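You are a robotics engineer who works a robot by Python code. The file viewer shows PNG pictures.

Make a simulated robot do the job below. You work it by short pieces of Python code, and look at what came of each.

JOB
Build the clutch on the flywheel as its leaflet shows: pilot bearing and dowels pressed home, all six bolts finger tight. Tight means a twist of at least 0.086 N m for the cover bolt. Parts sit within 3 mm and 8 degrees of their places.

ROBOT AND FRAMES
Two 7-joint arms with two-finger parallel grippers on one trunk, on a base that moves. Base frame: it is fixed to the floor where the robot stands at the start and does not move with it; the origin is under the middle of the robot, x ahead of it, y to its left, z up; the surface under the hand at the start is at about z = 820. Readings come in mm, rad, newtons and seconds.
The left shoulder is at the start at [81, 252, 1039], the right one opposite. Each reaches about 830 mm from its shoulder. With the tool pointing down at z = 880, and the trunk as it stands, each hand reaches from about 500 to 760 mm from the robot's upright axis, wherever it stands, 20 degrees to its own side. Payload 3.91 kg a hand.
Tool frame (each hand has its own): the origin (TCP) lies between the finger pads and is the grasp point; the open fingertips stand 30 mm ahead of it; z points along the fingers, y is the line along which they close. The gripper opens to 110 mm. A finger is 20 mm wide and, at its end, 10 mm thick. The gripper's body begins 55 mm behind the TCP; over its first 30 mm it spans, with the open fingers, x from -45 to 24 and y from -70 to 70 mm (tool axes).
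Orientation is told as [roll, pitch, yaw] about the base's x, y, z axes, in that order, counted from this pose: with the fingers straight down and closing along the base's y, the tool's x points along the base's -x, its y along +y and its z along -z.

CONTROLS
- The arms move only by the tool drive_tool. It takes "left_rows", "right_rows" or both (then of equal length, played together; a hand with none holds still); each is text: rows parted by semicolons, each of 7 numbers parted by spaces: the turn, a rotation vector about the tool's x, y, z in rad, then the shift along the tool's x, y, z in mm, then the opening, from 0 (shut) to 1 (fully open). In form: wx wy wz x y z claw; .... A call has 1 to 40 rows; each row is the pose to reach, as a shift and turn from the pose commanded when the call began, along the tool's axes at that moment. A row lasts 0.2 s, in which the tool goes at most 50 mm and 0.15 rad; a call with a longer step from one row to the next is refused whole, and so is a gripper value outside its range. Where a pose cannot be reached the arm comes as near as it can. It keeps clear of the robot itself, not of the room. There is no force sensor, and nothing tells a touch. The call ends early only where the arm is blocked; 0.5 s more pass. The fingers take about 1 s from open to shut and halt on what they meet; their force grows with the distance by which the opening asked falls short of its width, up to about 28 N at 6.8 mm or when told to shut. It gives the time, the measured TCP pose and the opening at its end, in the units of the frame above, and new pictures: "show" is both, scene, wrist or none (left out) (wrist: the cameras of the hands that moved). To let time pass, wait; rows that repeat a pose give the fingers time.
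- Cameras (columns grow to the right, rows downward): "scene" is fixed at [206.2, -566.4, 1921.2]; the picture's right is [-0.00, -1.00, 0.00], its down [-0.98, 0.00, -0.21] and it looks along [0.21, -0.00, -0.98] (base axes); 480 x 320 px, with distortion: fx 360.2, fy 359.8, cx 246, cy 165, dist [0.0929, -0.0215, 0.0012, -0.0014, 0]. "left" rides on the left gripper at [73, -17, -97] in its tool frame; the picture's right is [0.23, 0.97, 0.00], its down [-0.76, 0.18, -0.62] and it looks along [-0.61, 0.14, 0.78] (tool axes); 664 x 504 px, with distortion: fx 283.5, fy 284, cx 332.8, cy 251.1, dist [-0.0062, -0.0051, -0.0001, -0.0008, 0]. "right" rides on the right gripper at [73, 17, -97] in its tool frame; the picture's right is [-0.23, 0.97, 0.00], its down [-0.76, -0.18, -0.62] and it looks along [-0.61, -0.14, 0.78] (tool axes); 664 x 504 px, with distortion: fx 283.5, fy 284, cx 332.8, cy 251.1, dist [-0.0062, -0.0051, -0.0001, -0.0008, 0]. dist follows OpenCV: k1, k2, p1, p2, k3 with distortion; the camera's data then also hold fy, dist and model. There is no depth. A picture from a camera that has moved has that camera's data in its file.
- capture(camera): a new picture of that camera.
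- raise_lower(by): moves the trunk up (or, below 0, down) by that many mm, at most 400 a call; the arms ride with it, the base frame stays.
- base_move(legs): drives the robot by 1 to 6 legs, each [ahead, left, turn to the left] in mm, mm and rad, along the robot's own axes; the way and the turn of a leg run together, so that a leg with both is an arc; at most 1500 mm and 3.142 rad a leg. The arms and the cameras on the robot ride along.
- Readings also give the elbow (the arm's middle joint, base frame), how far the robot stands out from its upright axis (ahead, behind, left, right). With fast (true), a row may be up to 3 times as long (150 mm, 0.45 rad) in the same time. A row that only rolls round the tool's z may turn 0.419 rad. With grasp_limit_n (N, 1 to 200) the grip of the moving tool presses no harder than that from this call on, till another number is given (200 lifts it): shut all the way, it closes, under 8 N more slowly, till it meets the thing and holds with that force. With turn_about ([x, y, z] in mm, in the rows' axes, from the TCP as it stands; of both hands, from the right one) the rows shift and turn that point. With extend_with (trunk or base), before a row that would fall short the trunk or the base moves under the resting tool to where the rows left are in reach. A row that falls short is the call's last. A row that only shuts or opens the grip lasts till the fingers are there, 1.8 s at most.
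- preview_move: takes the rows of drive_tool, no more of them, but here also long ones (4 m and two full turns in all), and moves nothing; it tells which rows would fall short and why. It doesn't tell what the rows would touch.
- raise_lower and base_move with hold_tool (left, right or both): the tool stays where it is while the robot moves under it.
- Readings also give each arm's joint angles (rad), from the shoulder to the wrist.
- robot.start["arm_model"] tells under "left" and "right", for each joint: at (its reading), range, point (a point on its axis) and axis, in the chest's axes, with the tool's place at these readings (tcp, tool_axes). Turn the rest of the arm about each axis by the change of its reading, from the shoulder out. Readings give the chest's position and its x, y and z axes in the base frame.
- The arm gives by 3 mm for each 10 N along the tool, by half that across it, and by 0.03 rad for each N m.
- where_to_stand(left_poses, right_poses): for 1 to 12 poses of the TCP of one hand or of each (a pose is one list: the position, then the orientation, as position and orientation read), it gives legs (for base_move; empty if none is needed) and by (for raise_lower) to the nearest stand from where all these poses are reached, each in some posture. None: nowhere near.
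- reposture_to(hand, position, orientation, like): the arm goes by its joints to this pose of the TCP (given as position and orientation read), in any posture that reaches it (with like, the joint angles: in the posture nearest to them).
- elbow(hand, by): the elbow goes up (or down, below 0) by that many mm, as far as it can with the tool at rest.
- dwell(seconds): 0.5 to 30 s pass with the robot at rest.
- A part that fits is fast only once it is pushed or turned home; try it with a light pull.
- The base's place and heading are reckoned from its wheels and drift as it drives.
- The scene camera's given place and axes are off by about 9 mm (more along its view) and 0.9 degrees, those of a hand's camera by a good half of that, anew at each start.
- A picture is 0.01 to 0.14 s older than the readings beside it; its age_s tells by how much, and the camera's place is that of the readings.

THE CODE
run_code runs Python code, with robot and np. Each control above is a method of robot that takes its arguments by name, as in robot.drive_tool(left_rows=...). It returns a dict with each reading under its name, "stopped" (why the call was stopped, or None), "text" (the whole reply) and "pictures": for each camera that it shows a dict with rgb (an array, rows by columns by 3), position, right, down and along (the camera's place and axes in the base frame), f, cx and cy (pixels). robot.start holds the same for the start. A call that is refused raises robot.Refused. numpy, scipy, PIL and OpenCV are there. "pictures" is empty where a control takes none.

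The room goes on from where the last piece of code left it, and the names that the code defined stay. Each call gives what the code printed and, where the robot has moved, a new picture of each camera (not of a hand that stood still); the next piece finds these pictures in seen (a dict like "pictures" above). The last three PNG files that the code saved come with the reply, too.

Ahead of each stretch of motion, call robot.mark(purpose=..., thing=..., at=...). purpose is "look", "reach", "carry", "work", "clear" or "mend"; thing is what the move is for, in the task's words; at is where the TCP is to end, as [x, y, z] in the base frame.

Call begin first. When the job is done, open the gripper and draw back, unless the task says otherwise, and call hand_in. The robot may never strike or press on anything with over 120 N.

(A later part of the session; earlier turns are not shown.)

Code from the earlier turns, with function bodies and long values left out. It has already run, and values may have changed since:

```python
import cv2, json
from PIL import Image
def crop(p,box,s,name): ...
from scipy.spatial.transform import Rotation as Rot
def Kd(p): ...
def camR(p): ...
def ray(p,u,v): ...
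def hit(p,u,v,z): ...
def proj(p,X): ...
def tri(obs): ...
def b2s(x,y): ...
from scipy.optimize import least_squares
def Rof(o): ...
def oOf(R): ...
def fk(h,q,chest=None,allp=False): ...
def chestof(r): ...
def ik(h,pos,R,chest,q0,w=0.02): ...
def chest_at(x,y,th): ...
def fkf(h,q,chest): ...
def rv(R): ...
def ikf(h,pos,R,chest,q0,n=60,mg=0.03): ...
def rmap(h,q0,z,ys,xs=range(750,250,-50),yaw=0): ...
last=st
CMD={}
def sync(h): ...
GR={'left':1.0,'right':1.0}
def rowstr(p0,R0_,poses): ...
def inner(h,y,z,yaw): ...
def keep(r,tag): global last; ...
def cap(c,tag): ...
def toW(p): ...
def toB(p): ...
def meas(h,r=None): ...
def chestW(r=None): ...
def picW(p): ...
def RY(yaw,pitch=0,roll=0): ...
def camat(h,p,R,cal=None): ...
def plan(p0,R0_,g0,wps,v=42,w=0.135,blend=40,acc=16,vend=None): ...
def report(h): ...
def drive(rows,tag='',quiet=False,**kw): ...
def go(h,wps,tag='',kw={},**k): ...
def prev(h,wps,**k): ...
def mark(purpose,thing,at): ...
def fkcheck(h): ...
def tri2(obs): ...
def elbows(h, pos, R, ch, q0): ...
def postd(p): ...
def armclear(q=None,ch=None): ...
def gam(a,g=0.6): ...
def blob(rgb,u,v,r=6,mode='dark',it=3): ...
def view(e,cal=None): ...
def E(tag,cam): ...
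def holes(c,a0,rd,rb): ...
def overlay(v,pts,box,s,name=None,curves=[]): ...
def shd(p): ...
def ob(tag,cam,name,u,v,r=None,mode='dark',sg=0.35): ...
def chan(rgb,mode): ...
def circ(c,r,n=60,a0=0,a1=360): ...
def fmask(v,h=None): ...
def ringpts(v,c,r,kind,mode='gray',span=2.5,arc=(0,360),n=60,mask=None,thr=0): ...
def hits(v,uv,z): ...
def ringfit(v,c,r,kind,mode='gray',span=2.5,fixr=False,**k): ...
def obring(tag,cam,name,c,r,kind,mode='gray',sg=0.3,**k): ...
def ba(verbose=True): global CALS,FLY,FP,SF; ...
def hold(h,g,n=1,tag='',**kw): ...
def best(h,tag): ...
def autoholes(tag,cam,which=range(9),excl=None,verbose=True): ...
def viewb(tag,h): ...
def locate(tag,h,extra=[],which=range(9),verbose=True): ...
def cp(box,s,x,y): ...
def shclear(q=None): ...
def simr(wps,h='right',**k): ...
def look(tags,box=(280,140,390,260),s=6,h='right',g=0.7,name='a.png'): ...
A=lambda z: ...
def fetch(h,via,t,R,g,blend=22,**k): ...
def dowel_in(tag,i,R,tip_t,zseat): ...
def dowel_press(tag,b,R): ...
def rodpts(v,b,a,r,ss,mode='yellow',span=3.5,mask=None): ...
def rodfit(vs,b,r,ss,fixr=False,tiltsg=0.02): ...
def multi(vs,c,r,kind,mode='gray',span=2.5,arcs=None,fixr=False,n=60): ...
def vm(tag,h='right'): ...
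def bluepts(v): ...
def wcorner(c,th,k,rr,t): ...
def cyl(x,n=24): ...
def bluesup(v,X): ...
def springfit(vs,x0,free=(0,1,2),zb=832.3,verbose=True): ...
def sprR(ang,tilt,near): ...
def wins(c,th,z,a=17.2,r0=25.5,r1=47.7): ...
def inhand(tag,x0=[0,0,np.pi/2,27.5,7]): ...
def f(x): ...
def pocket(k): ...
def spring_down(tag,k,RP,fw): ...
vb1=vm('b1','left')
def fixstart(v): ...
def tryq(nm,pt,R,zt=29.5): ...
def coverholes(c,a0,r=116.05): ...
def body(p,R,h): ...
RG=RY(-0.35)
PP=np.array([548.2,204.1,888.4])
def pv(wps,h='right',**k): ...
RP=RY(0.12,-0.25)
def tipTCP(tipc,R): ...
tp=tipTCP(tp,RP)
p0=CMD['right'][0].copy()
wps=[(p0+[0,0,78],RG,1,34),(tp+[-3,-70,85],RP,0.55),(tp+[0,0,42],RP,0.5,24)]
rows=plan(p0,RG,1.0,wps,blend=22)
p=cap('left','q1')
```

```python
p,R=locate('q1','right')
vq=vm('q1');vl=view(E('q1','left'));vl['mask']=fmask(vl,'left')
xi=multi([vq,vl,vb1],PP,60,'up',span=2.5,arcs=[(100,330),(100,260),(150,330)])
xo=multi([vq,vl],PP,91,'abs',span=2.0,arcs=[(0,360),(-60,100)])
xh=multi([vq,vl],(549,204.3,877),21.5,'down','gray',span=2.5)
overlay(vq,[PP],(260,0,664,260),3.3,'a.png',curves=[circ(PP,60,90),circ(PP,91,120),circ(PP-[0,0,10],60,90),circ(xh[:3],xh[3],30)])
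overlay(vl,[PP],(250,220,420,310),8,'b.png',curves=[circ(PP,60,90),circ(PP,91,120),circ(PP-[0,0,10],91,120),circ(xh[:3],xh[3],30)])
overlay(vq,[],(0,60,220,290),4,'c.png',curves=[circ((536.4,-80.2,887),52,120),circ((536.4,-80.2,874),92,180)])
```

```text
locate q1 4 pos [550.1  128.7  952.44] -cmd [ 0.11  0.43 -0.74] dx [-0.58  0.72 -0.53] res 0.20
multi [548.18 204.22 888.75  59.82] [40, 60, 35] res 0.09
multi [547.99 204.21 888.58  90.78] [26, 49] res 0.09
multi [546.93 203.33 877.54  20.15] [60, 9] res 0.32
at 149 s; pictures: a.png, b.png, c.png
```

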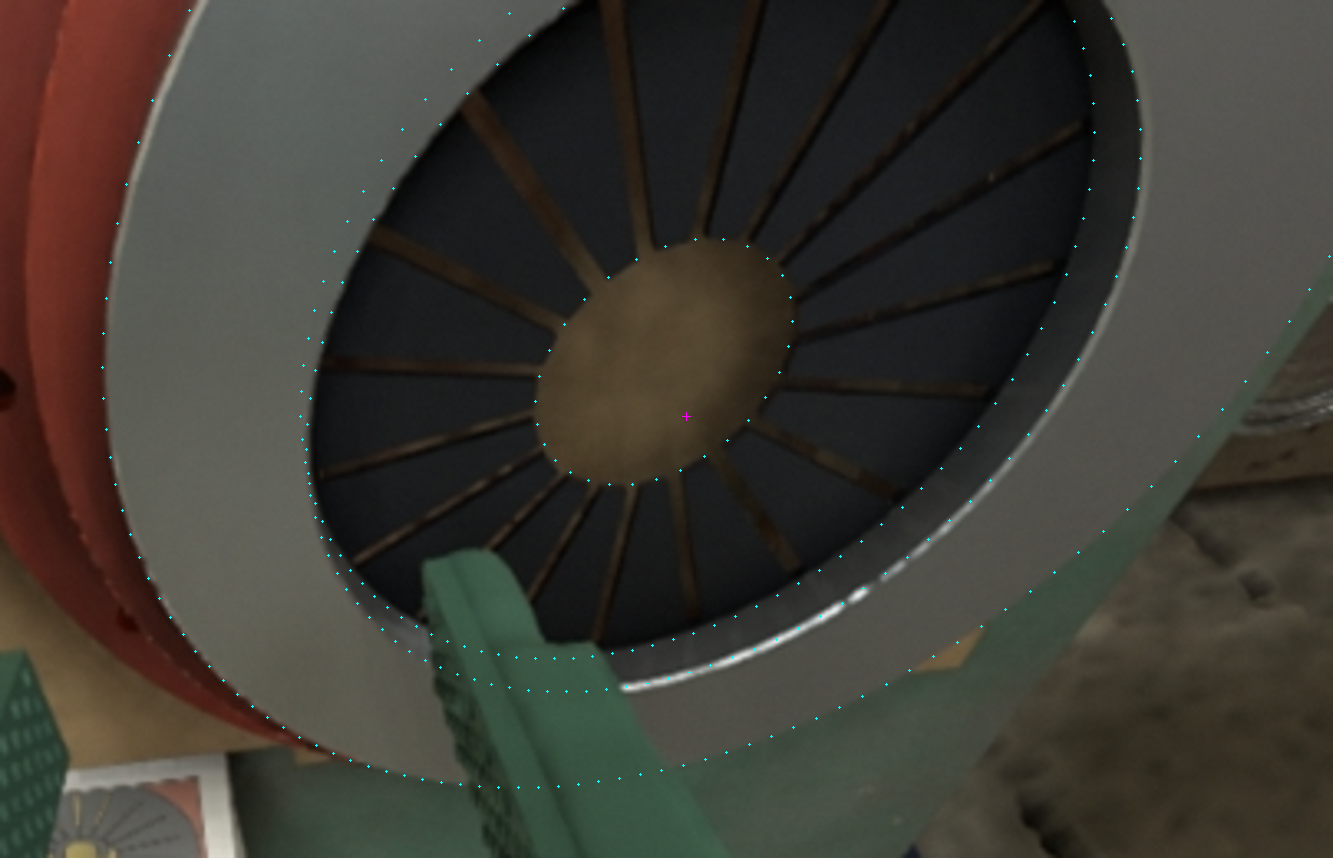

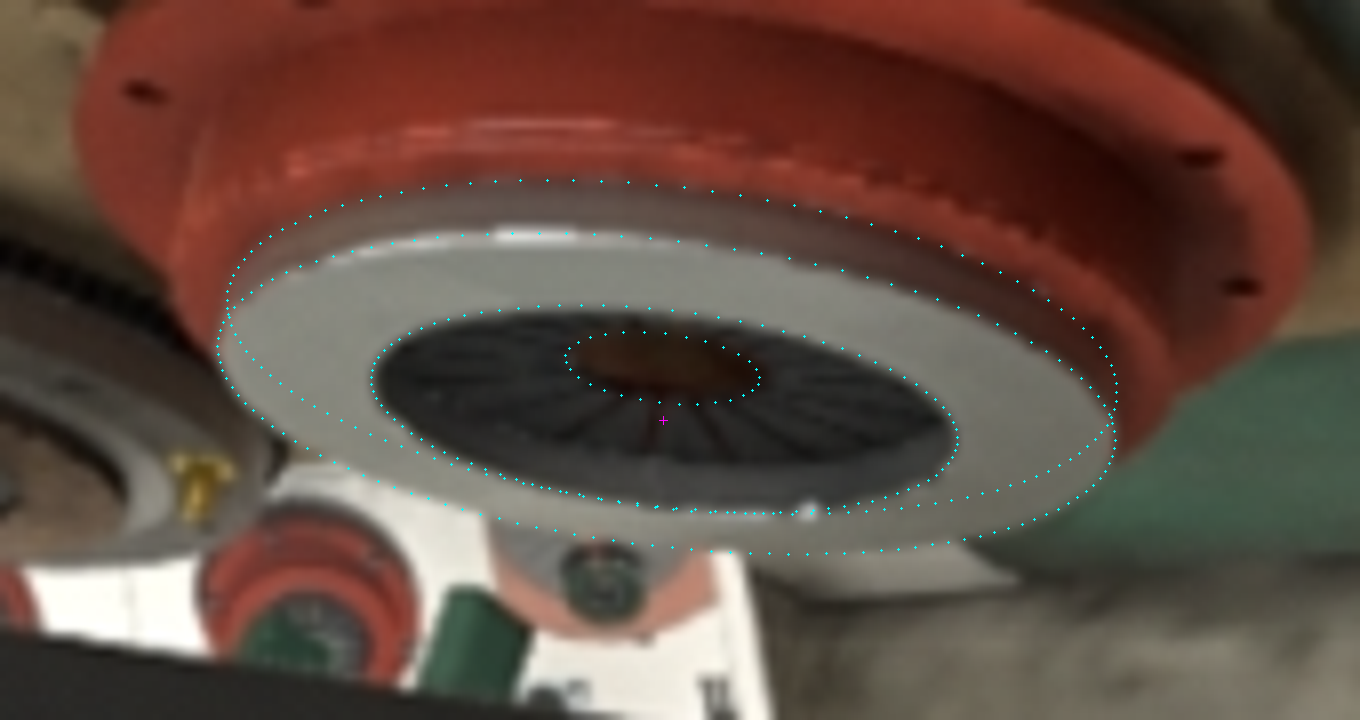

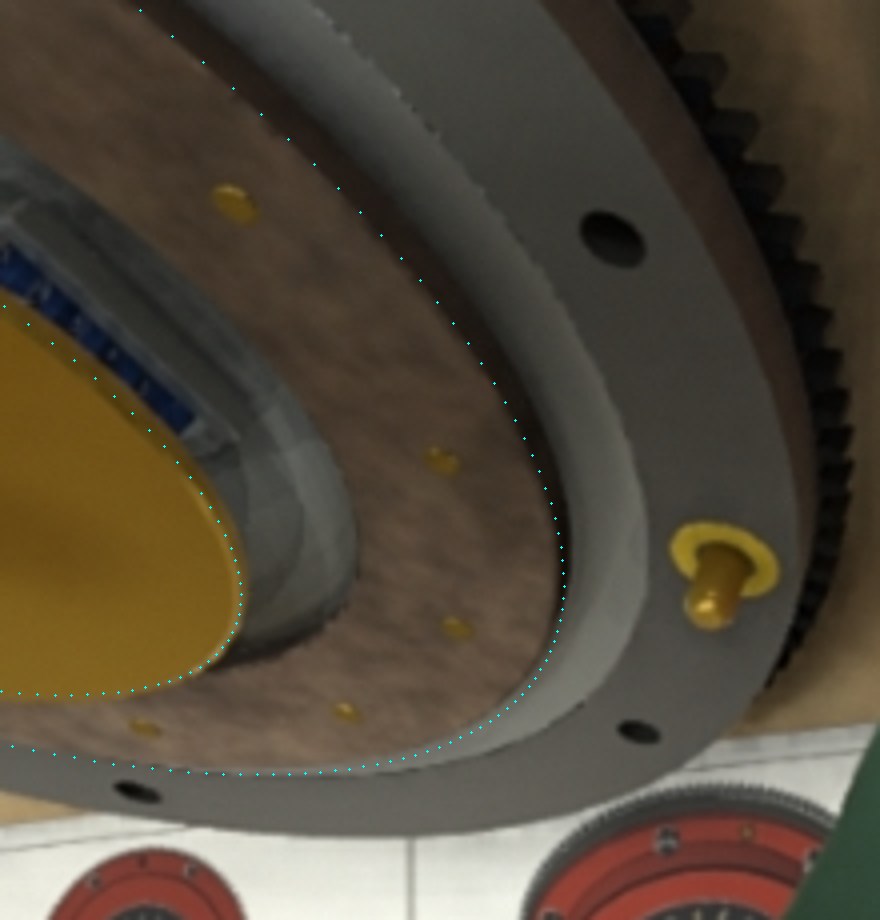

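```python
PP=np.array([548.1,204.2,888.6])
tp=PP-75.1*RP[:,1];tp[2]=882.3;tp=tipTCP(tp,RP)+[0,-0.3,0.6];print(tp)
print(pv([(tp,RP,0.42,16)]))
r=fetch('right',[],tp,RP,0.42)
p=cap('right','q2');Image.fromarray(gam(p['rgb'],0.7)).resize((1328,1008),Image.BICUBIC).save('a.png')
p=cap('left','q2');crop(gam(p['rgb'],0.7),(250,220,420,310),8,'c.png')
```

```text
[549.84 128.47 911.48]
every row is in reach
right t 151.3 pos [550.31 130.44 912.1 ] rpy [-0.003, -0.25, 0.122] gap 31.0 dev [0.47 1.97 0.62] [-0.003, -0.0, 0.001] q [2.299, -0.182, -1.587, 1.145, -1.662, 1.503, -1.932]
at 151 s; pictures: scene, right, a.png, c.png
```

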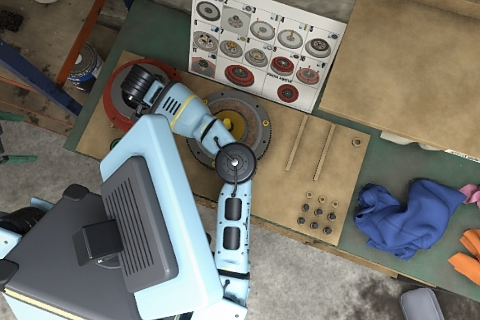

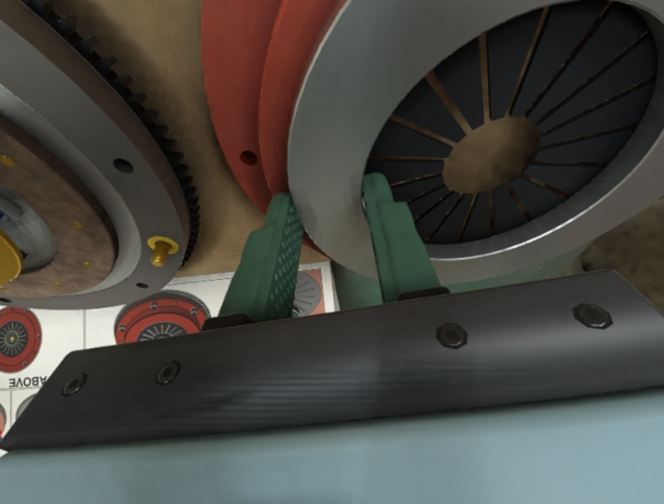

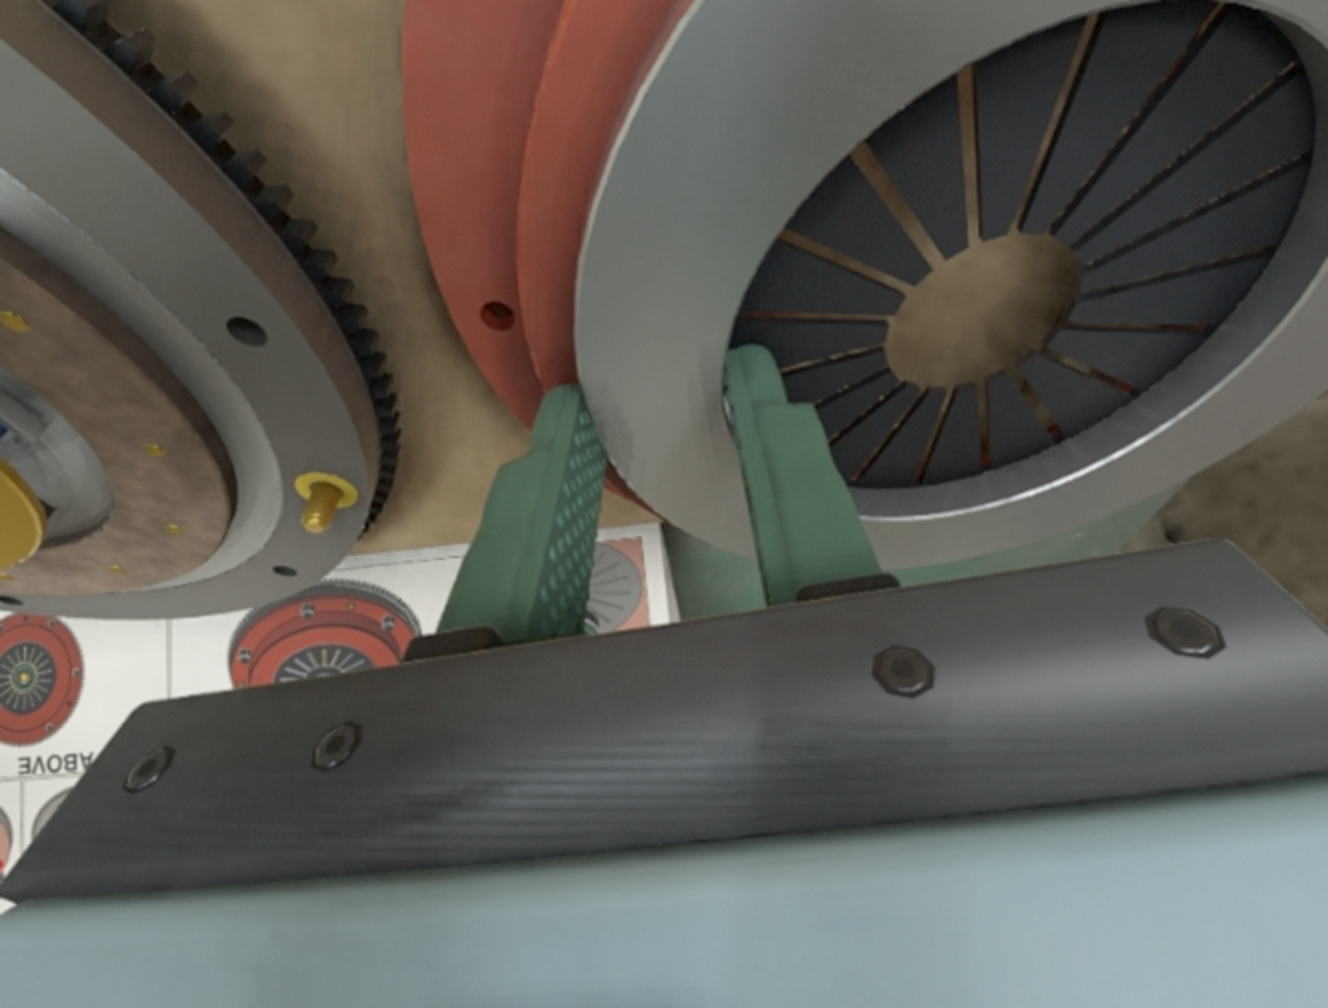

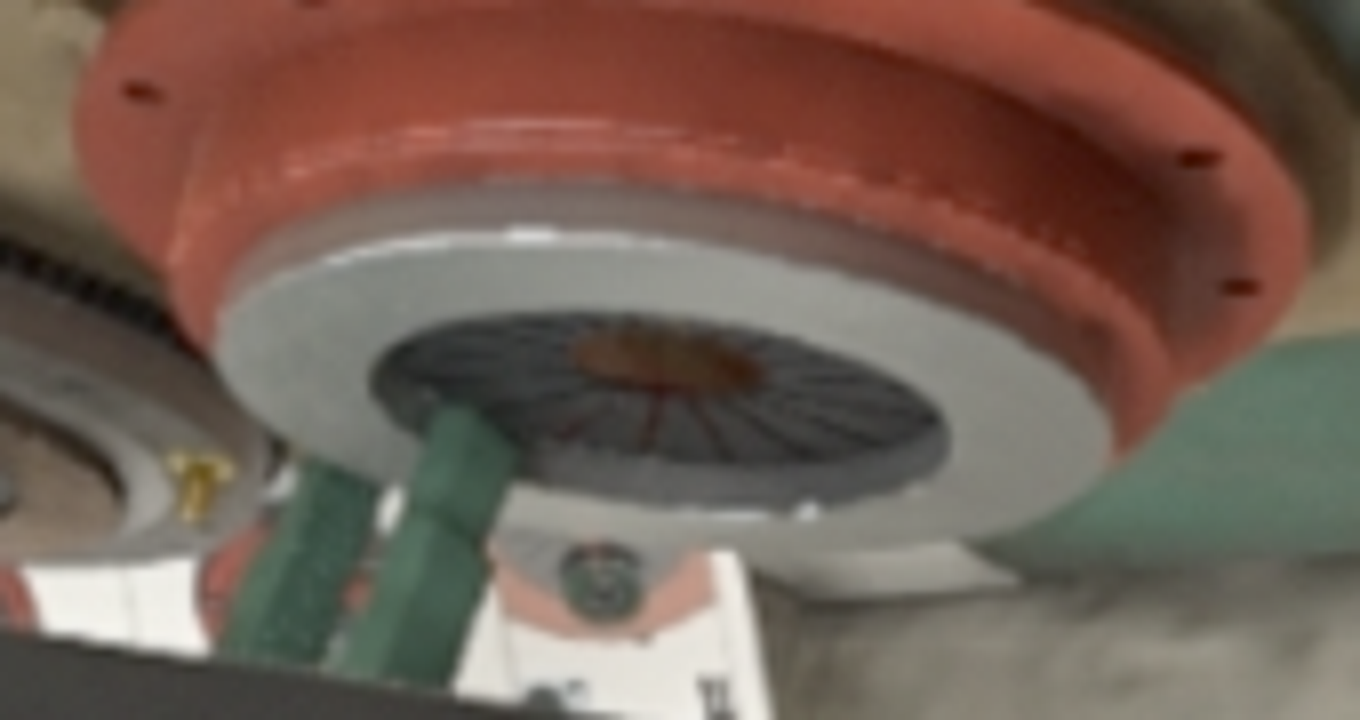

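```python
p,R=locate('q2','right');vq2=vm('q2')
def ringpose(v,c,n=(0,0,1),verbose=True,arcs=((0,360),(0,360))):
    """pressure plate's top rims in one view -> centre and normal (radii known)"""
    x=np.r_[c,n[0]/n[2],n[1]/n[2]]
    def frame(x):
        N=np.array([x[3],x[4],1.]);N/=np.linalg.norm(N);a=np.cross([0,1,0],N);a/=np.linalg.norm(a);return np.c_[a,np.cross(N,a),N]
    def loc(v,x):
        F=frame(x);q=dict(v);q['position']=F.T@(v['position']-x[:3])
        for k in('right','down','along'): q[k]=F.T@v[k]
        return q
    for it in range(4):
        q=loc(v,x);sp=3.5 if it==0 else 1.6
        U=[ringpts(q,(0,0,0),r,'abs','gray',sp,arc=a,n=90,mask=v.get('mask'),thr=3) for r,a in zip((59.9,90.85),arcs)]
        def f(x):
            q=loc(v,x);return np.concatenate([np.hypot(*hits(q,u,0)[:,:2].T)-r for u,r in zip(U,(59.9,90.85))])
        s=least_squares(f,x,loss='cauchy',f_scale=0.25,x_scale=[1,1,1,.01,.01]);x=s.x
    F=frame(x)
    if verbose: print('ring',x[:3],'normal',F[:,2].round(4)*1000,[len(u) for u in U],'res %.2f'%np.median(np.abs(s.fun)))
    return x[:3],F
c,F=ringpose(vq2,PP)
PT=R.T@(c-p);print('in tool',PT)
overlay(vq2,[c],(260,0,664,300),3.3,'a.png',curves=[c+circ((0,0,0),60,90)@F.T,c+circ((0,0,0),91,120)@F.T])
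mark('carry','pressure plate',(545,-158,907))
p0=CMD['right'][0].copy()
r=go('right',[(p0+[0,0,22],RP,0,10)],acc=6)
cap('right','q3');p,R=locate('q3','right');vq3=vm('q3')
overlay(vq3,[],(260,0,664,300),3.3,'b.png',curves=[p+R@PT+circ((0,0,0),60,90),p+R@PT+circ((0,0,0),91,120)])
p=cap('left','q3');crop(gam(p['rgb'],0.7),(250,220,420,310),8,'c.png')
```

```text
locate q2 3 pos [549.54 129.31 911.15] -cmd [-0.31  0.85 -0.33] dx [-0.41  0.02 -0.28] res 0.13
ring [547.86 204.25 888.66] normal [   5.4    2.2 1000. ] [49, 27] res 0.10
in tool [-1.7  74.65 23.41]
right t 152.5 pos [550.3  129.05 933.7 ] rpy [-0.009, -0.243, 0.122] gap 31.4 dev [0.45 0.58 0.22] [-0.01, 0.006, -0.0] q [2.332, -0.188, -1.56, 1.124, -1.634, 1.541, -1.95]
locate q3 4 pos [549.08 128.91 932.71] -cmd [-0.77  0.44 -0.77] dx [-0.31  0.1  -0.54] res 0.15
at 152 s; pictures: scene, right, a.png, b.png, c.png
```

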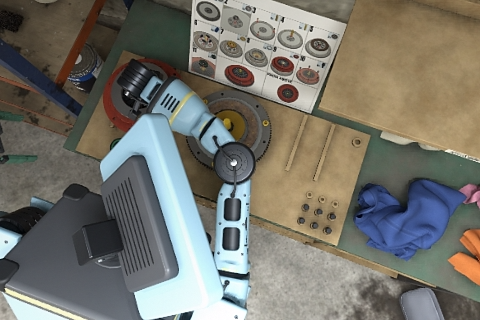

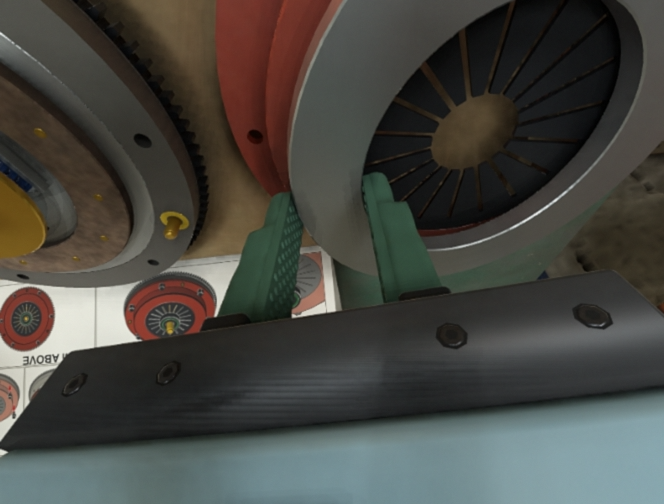

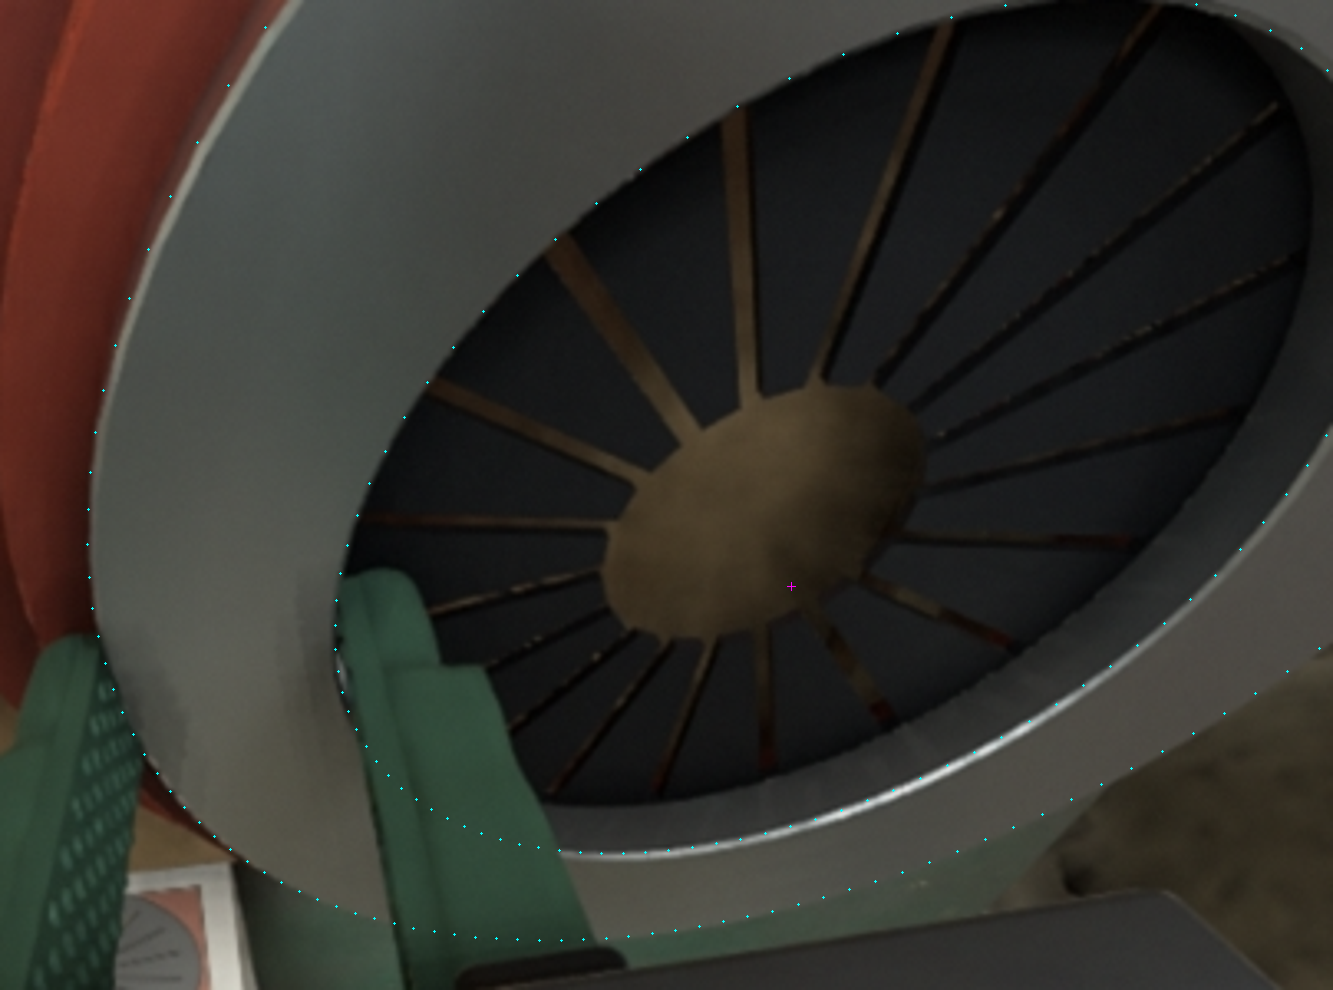

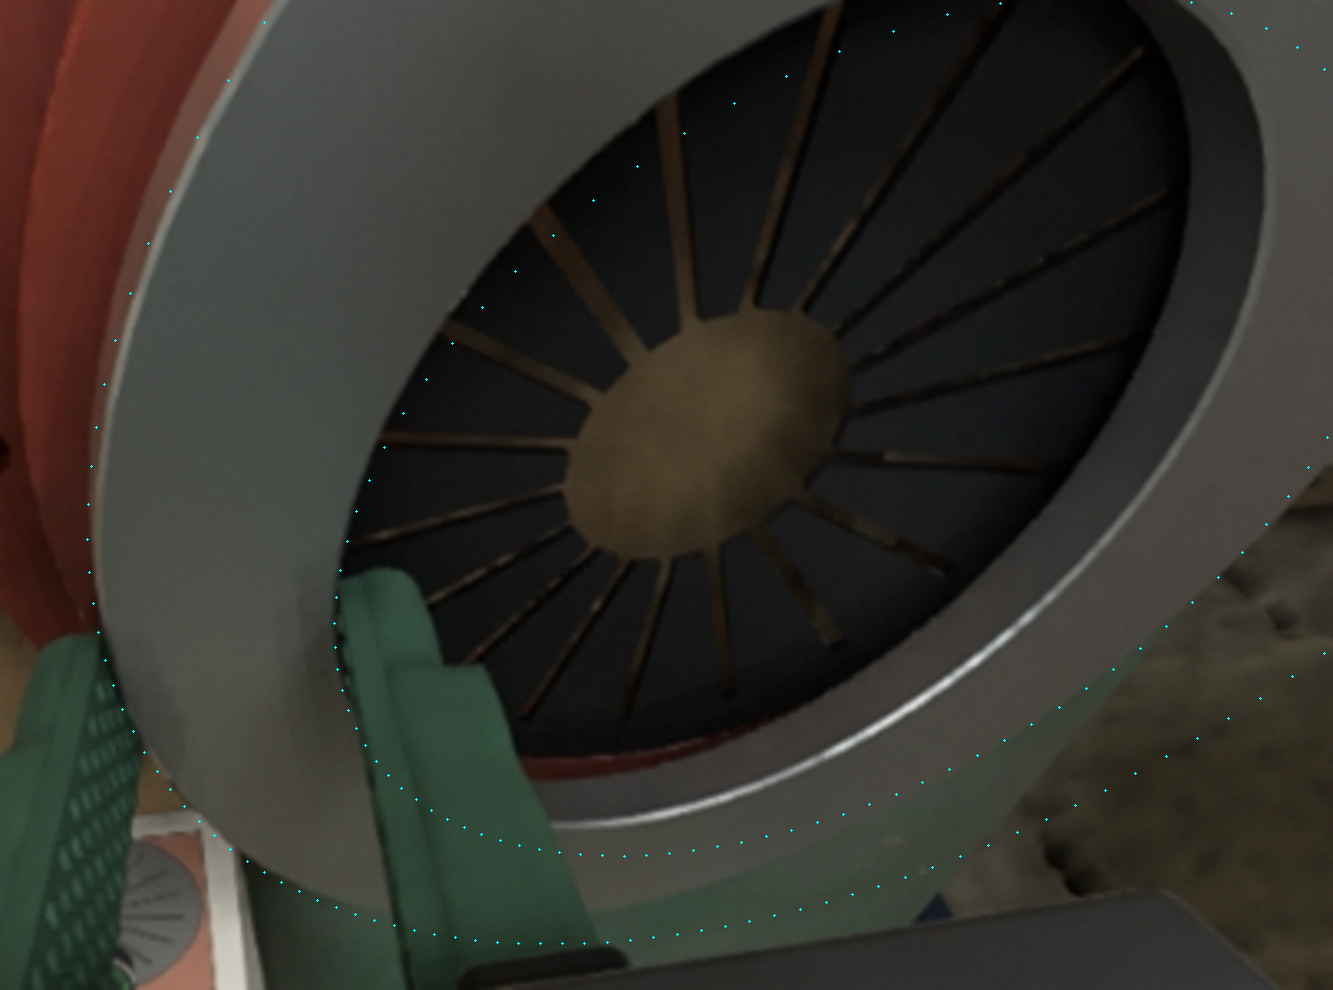

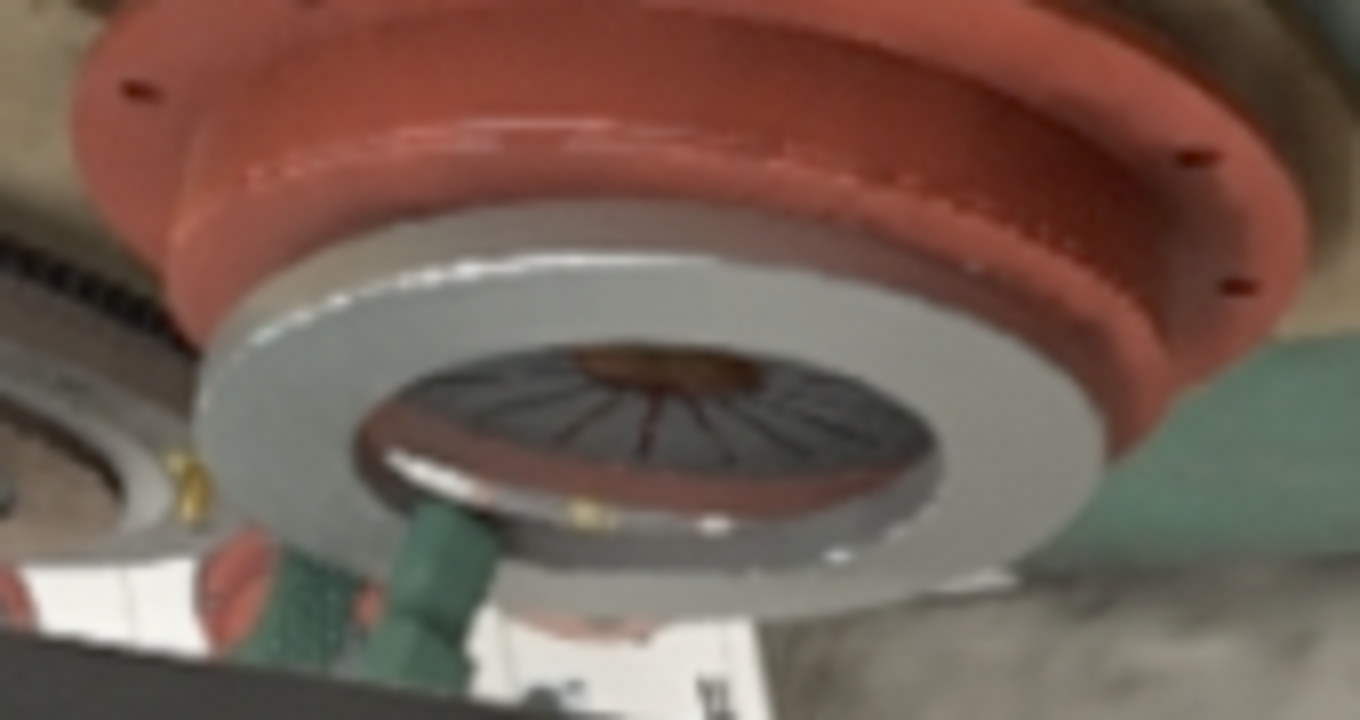

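```python
p,R=best('right','q3')
c0=np.array([547.9,203.0,899.5]);n0=np.array([0,0.13,1])
c,F=ringpose(vq3,c0,n0);c,F=ringpose(vq3,c,F[:,2])
vl3=view(E('q3','left'));vl3['mask']=fmask(vl3,'left')
c2,F2=ringpose(vl3,c,F[:,2])
B=c+(circ((0,0,-10),91,72))@F.T;print('lowest bottom edge',B[B[:,2].argmin()])
for nm,pt in(('inner top',(0,-60,0)),('outer top',(0,-91,0)),('outer bottom',(0,-91,-10))):
    Z=cv2.Rodrigues(np.array([0,0,0.12]))[0];X=c+F@Z@np.array(pt,float);print(nm,X,'above tip centre %.1f'%(X[2]-(p+29.5*R[:,2])[2]))
overlay(vq3,[c],(260,0,664,300),3.3,'a.png',curves=[c+circ((0,0,0),60,90)@F.T,c+circ((0,0,0),91,120)@F.T])
def poseB(p,R):
    Rb=cv2.Rodrigues(np.array([0,0,-0.357]))[0]@R@np.diag([-1,1,-1.])
    return list(map(float,toB(p)))+list(map(float,Rot.from_matrix(Rb).as_euler('xyz')))
print(poseB(*CMD['right']),last['right_position'],last['right_orientation'])
print(robot.where_to_stand(right_poses=[poseB((548,204,912),RY(0.3)),poseB((548,204,990),RY(0.3)),poseB((536,-81,990),RY(0)),poseB((372,213,875),RY(0.3))])['text'])
```

```text
ring [547.32 203.74 899.13] normal [-19.8 122.7 992.2] [58, 24] res 0.08
ring [547.32 203.74 899.13] normal [-19.8 122.7 992.2] [58, 24] res 0.08
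ring [546.82 203.78 899.84] normal [-20.6 117.5 992.9] [80, 56] res 0.12
lowest bottom edge [531.94 291.45 877.9 ]
inner top [554.36 144.62 906.58] above tip centre 2.5
outer top [557.99 114.07 910.43] above tip centre 6.4
outer bottom [558.19 112.85 900.51] above tip centre -3.6
[627.5709432402148, -317.38488670223217, 933.482916440464, 0.0, -0.24999999999999978, -0.23700000000000002] [628.2, -317.0, 933.7] [-0.009, -0.243, -0.235]
legs: [[0.0, 150.0, 0.0], [0.0, 0.0, 0.262]]
by: 0.0
at 152 s; pictures: scene, a.png
```

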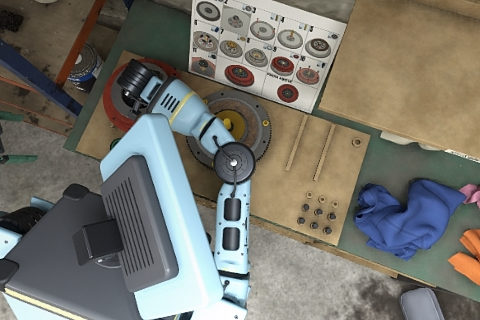

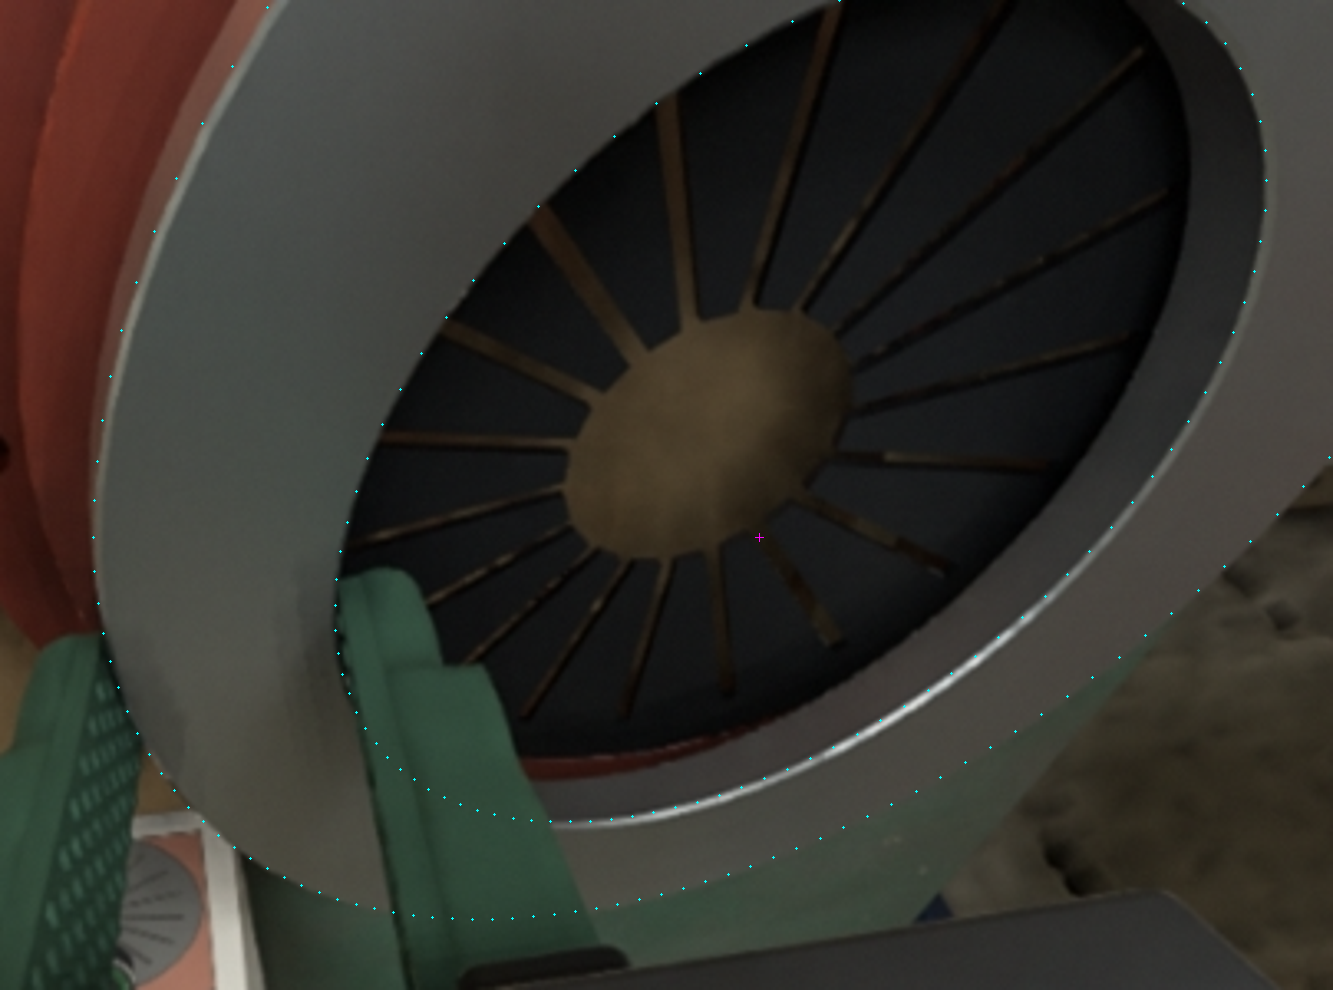

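```python
pA=CMD['right'][0].copy()
for yaw in(0.5,0.72,0.9):
  for pit in(-0.26,-0.3,-0.34,-0.38):
    R=RY(yaw,pit);hd=np.array([np.cos(yaw),np.sin(yaw),0])
    t=tipTCP(np.r_[PP[:2],888.6-8+10*np.sin(-pit)]+1.2*hd,R)
    wps=[(pA+[0,0,-21],RP,0),(pA+[0,0,2],RP,0.42),(t+[0,0,22],R,0.75),(t,R,0.8),(t+[0,0,85],R,1)]
    rows=plan(*CMD['right'],0,wps,blend=6)
    q=np.array(last['right_joint angles']);ch=chestW();q2=[]
    for p_,R_,g in rows: q,e=ikf('right',p_,R_,ch,q);q2.append(q[1])
    print(yaw,pit,t.round(0),'q2min %.2f q7 %.2f'%(min(q2),q[6]),pv(wps,blend=6)[:150])
```

```text
0.5 -0.26 [542. 201. 912.] q2min -0.37 q7 -2.42 right hand would fall short: row 3, 4, 5, 6, 7, 8, 9 (row 3: the arm would meet the robot's body; short by 16.0 mm and 0.087 rad; no clear posture rea
0.5 -0.3 [542. 201. 912.] q2min -0.37 q7 -2.40 right hand would fall short: row 3, 4, 5, 6, 7, 8, 9 (row 3: the arm would meet the robot's body; short by 15.0 mm and 0.07 rad; no clear posture reac
0.5 -0.34 [541. 200. 912.] q2min -0.35 q7 -2.36 right hand would fall short: row 3, 4, 5, 6, 7, 8, 9 (row 3: the arm would meet the robot's body; short by 11.0 mm and 0.052 rad; no clear posture rea
0.5 -0.38 [540. 200. 912.] q2min -0.32 q7 -2.32 right hand would fall short: row 4, 5, 6, 7, 8, 9 (row 4: the arm would meet the robot's body; short by 22.0 mm and 0.122 rad; no clear posture reache
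0.72 -0.26 [543. 200. 912.] q2min -0.37 q7 -2.67 right hand would fall short: row 4, 5, 6, 7, 8, 9, 10 (row 4: the arm would meet the robot's body; short by 16.0 mm and 0.122 rad; no clear posture re
0.72 -0.3 [542. 199. 912.] q2min -0.35 q7 -2.63 right hand would fall short: row 4, 5, 6, 7, 8, 9, 10 (row 4: the arm would meet the robot's body; short by 14.0 mm and 0.122 rad; no clear posture re
0.72 -0.34 [542. 199. 912.] q2min -0.32 q7 -2.59 right hand would fall short: row 4, 5, 6, 7, 8, 9, 10 (row 4: the arm would meet the robot's body; short by 8.0 mm and 0.07 rad; no clear posture reac
0.72 -0.38 [541. 198. 912.] q2min -0.29 q7 -2.55 right hand would fall short: row 5, 6, 7, 8, 9, 10 (row 5: the arm would meet the robot's body; short by 13.0 mm and 0.122 rad; no clear posture reach
0.9 -0.26 [544. 199. 912.] q2min -0.37 q7 -2.88 right hand would fall short: row 4, 5, 6, 7, 8, 9, 10, 11 (row 4: the arm would meet the robot's body; short by 8.0 mm and 0.087 rad; no clear posture
0.9 -0.3 [543. 198. 912.] q2min -0.34 q7 -2.83 right hand would fall short: row 5, 6, 7, 8, 9, 10, 11 (row 5: the arm would meet the robot's body; short by 11.0 mm and 0.122 rad; no clear posture r
0.9 -0.34 [543. 197. 912.] q2min -0.30 q7 -2.79 right hand would fall short: row 6, 7, 8, 9, 10, 11, 12 (row 6: the arm would meet the robot's body; short by 11.0 mm and 0.122 rad; no clear posture 
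0.9 -0.38 [542. 197. 912.] q2min -0.27 q7 -2.75 right hand would fall short: row 8, 9, 10, 11, 12 (row 8: the arm would meet the robot's body; short by 10.0 mm and 0.122 rad; the last pose is in rea
at 152 s; pictures: scene
```

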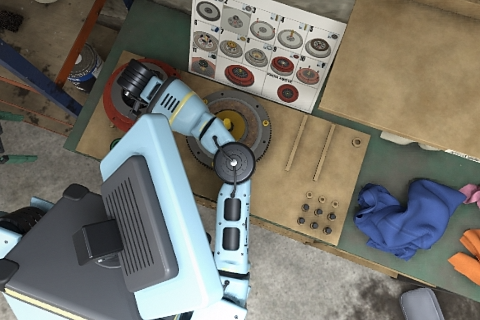

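```python
def cornerTCP(c,top,d,yaw,th):
    """TCP for spread fingers whose low corner is d below the plane 'top', contact patch centred on c"""
    R=RY(yaw,-th);hd=np.array([np.cos(yaw),np.sin(yaw),0]);w1=min(d/np.tan(th),20*np.cos(th));w2=d*np.tan(th)
    low=np.r_[c[:2],top-d]-hd*(w1-w2)/2
    return low-29.5*R[:,2]-10*R[:,0],R
for yaw in(0.72,0.9,1.05,1.2):
  for th in(0.42,0.5,0.58,0.68):
    t,R=cornerTCP(PP,888.6,6,yaw,th)
    wps=[(pA+[0,0,-21],RP,0),(pA+[0,0,2],RP,0.42),(t+[0,-25,22],R,0.75),(t+[0,0,20],R,0.75),(t,R,0.8),(t+[0,0,85],R,1)]
    rows=plan(*CMD['right'],0,wps,blend=6)
    q=np.array(last['right_joint angles']);ch=chestW();q2=[]
    for p_,R_,g in rows: q,e=ikf('right',p_,R_,ch,q);q2.append(q[1])
    print(yaw,th,t.round(0),'q2min %.2f q7 %.2f'%(min(q2),q[6]),pv(wps,blend=6)[:150])
```

```text
0.72 0.42 [542. 199. 914.] q2min -0.27 q7 -2.52 right hand would fall short: row 8, 9, 10, 11 (row 8: the arm would meet the robot's body; short by 9.0 mm and 0.0 rad; the last pose is in reach with
0.72 0.5 [541. 198. 913.] q2min -0.21 q7 -2.45 right hand would fall short: row 10, 11 (row 10: the arm would meet the robot's body; short by 17.0 mm and 0.0 rad; the last pose is in reach with the
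0.72 0.58 [540. 197. 913.] q2min -0.18 q7 -2.37 every row is in reach
0.72 0.68 [539. 196. 912.] q2min -0.18 q7 -2.27 every row is in reach
0.9 0.42 [543. 198. 914.] q2min -0.24 q7 -2.73 right hand would fall short: row 10, 11, 12 (row 10: the arm would meet the robot's body; short by 28.0 mm and 0.0 rad; the last pose is in reach with
0.9 0.5 [542. 197. 913.] q2min -0.19 q7 -2.66 every row is in reach
0.9 0.58 [542. 196. 913.] q2min -0.18 q7 -2.60 every row is in reach
0.9 0.68 [541. 195. 912.] q2min -0.18 q7 -2.51 every row is in reach
1.05 0.42 [544. 197. 914.] q2min -0.24 q7 -2.91 right hand would fall short: row 11, 12, 13 (row 11: the arm would meet the robot's body; short by 9.0 mm and 0.0 rad; the last pose is in reach with 
1.05 0.5 [544. 196. 913.] q2min -0.18 q7 -2.85 every row is in reach
1.05 0.58 [543. 195. 913.] q2min -0.18 q7 -2.80 every row is in reach
1.05 0.68 [542. 194. 912.] q2min -0.18 q7 -2.73 every row is in reach
1.2 0.42 [545. 196. 914.] q2min -0.18 q7 -2.97 right hand would fall short: row 11, 12, 13, 14 (row 11: joint 7 at its end (1 is at the shoulder); short by 29.0 mm and 0.017 rad; the last pose is i
1.2 0.5 [545. 196. 913.] q2min -0.18 q7 -2.97 right hand would fall short: row 12, 13, 14 (row 12: joint 7 at its end (1 is at the shoulder); short by 41.0 mm and 0.0 rad; another posture of the a
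1.2 0.58 [544. 194. 913.] q2min -0.18 q7 -2.97 every row is in reach
1.2 0.68 [544. 193. 912.] q2min -0.18 q7 -2.96 every row is in reach
at 152 s; pictures: scene
```

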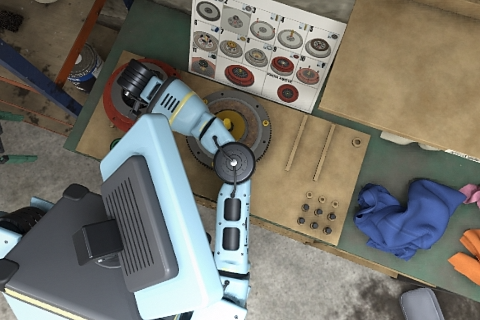

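```python
t,RX=cornerTCP(PP,888.6,6,0.88,0.58)
mark('mend','pressure plate',pA+[0,0,-21])
rows=plan(*CMD['right'],0,[(pA+[0,0,-21],RP,0,10)],acc=6)+[(pA+[0,0,-21],RP,0.42)]
r=drive({'right':rows})
mark('reach','pressure plate',t)
wps=[(pA+[0,0,2],RP,0.42,18),(t+[0,-25,26],RY(0.7,-0.53),0.62),(t+[0,0,20],RX,0.8,20)]
print(pv(wps,blend=10))
for p,R,g in plan(*CMD['right'],GR['right'],wps,blend=10): print((p+29.5*R[:,2]+10*R[:,0]).round(1),round(g,2))
p=cap('right','q4');Image.fromarray(gam(p['rgb'],0.7)).resize((1328,1008),Image.BICUBIC).save('a.png')
p,R=locate('q4','right');vq4=vm('q4');c,F=ringpose(vq4,PP)
```

```text
right t 153.8 pos [550.09 129.61 913.3 ] rpy [-0.004, -0.248, 0.123] gap 45.8 dev [0.25 1.14 0.82] [-0.004, 0.002, 0.002] q [2.3, -0.183, -1.583, 1.14, -1.66, 1.506, -1.937]
every row is in reach
[547.5 128.2 893.1] 0.42
[547.5 130.9 904.6] 0.43
[547.4 137.9 905. ] 0.46
[547.3 146.9 905.7] 0.5
[547.1 156.  906.4] 0.54
[546.8 165.3 907.3] 0.58
[546.4 172.9 908. ] 0.61
[546.3 180.1 907.2] 0.65
[546.4 188.7 905.4] 0.71
[546.4 197.3 903.6] 0.77
[546.4 202.2 902.6] 0.8
locate q4 3 pos [549.32 129.79 913.07] -cmd [-0.53  1.32  0.59] dx [-0.52  0.67 -0.65] res 0.15
ring [547.26 203.79 888.6 ] normal [   6.     2.2 1000. ] [57, 31] res 0.11
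at 154 s; pictures: scene, right, a.png
```

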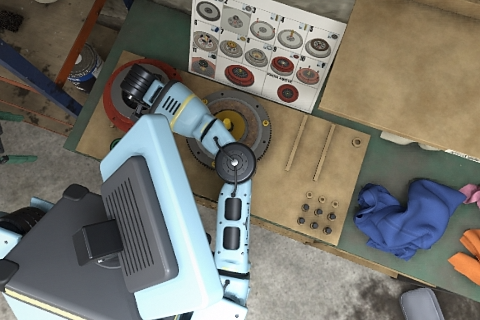

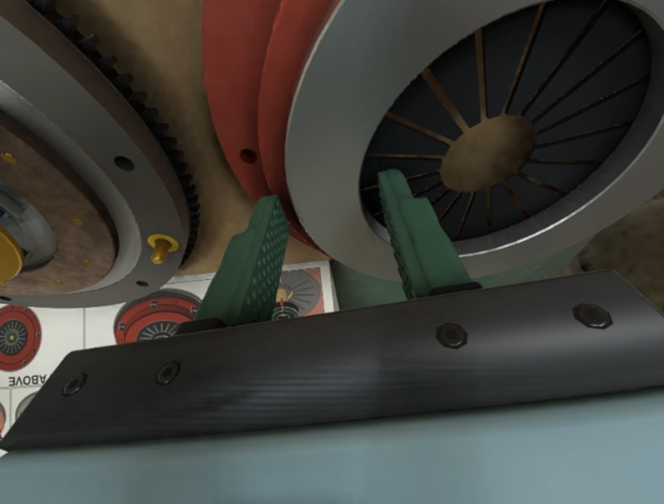

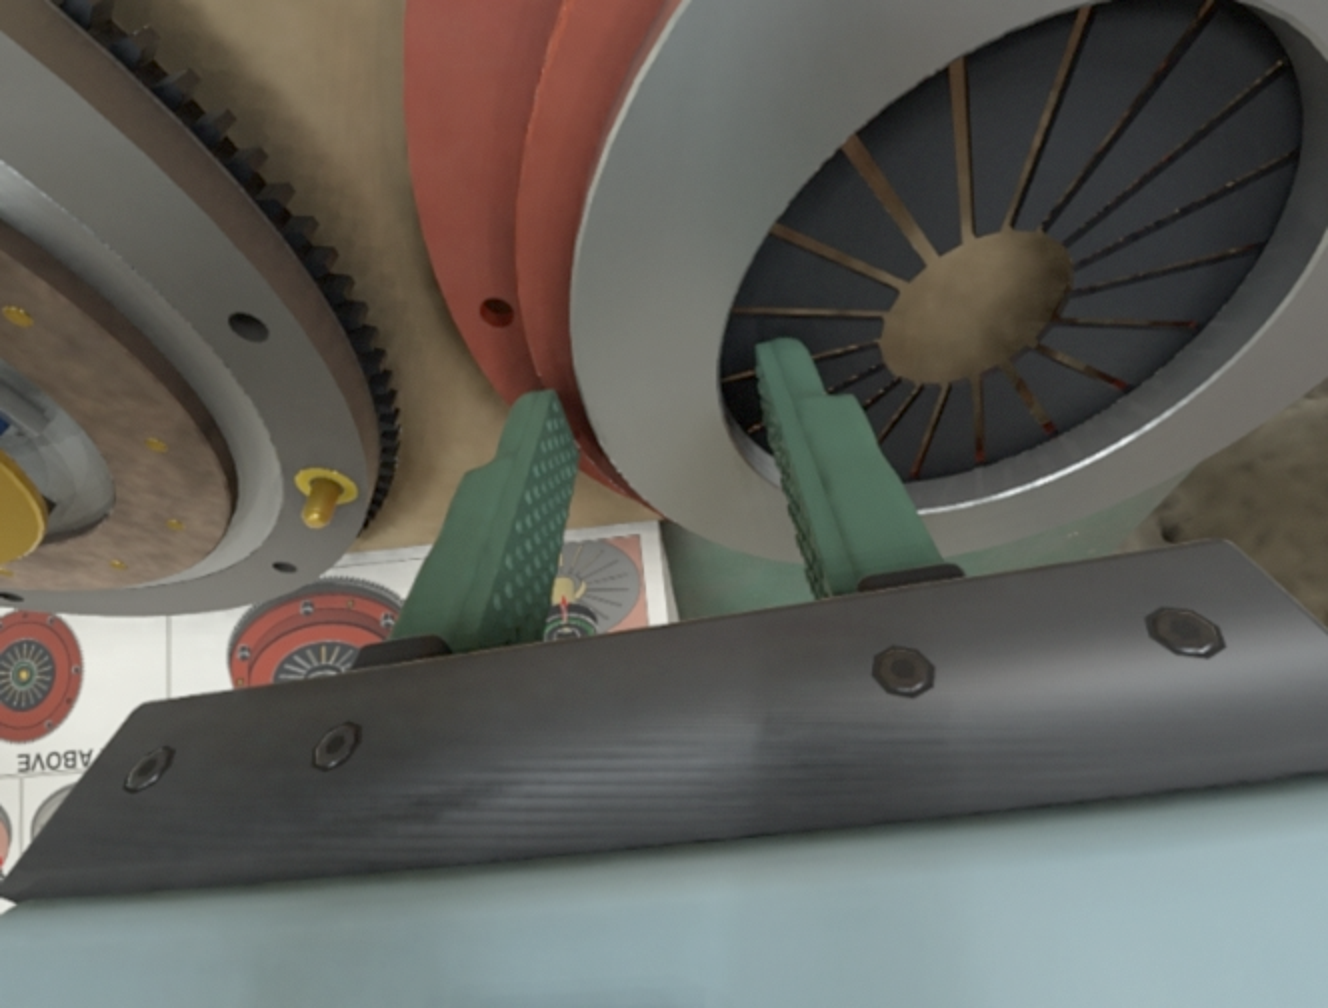

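```python
PP=np.array([547.5,203.8,888.6])
t,RX=cornerTCP(PP,888.6,6.3,0.88,0.58)
wps=[(pA+[0,0,2],RP,0.42,18),(t+[0,-25,26],RY(0.7,-0.53),0.62),(t+[0,0,16],RX,0.8,20),(t+[0,0,0.4],RX,0.8,10)]
print(pv(wps,blend=10))
r=go('right',wps,blend=10)
p=cap('right','q5');Image.fromarray(gam(p['rgb'],0.7)).resize((1328,1008),Image.BICUBIC).save('a.png')
vq5=vm('q5');c,F=ringpose(vq5,PP);p,R=best('right','q5');print('low corner',p+29.5*R[:,2]+10*R[:,0],'want',t+29.5*RX[:,2]+10*RX[:,0])
p=cap('left','q5');crop(gam(p['rgb'],0.7),(250,220,420,310),8,'c.png')
```

```text
every row is in reach
right t 156.6 pos [540.81 194.56 913.4 ] rpy [0.001, -0.579, 0.881] gap 87.8 dev [ 0.03 -1.11  0.54] [-0.0, 0.001, 0.002] q [2.234, -0.12, -1.567, 1.325, -1.829, 1.101, -2.499]
ring [547.29 203.24 888.92] normal [  -1.1    0.1 1000. ] [73, 54] res 0.11
low corner [545.52 200.23 882.71] want [545.75 201.68 882.3 ]
at 157 s; pictures: scene, right, a.png, c.png
```

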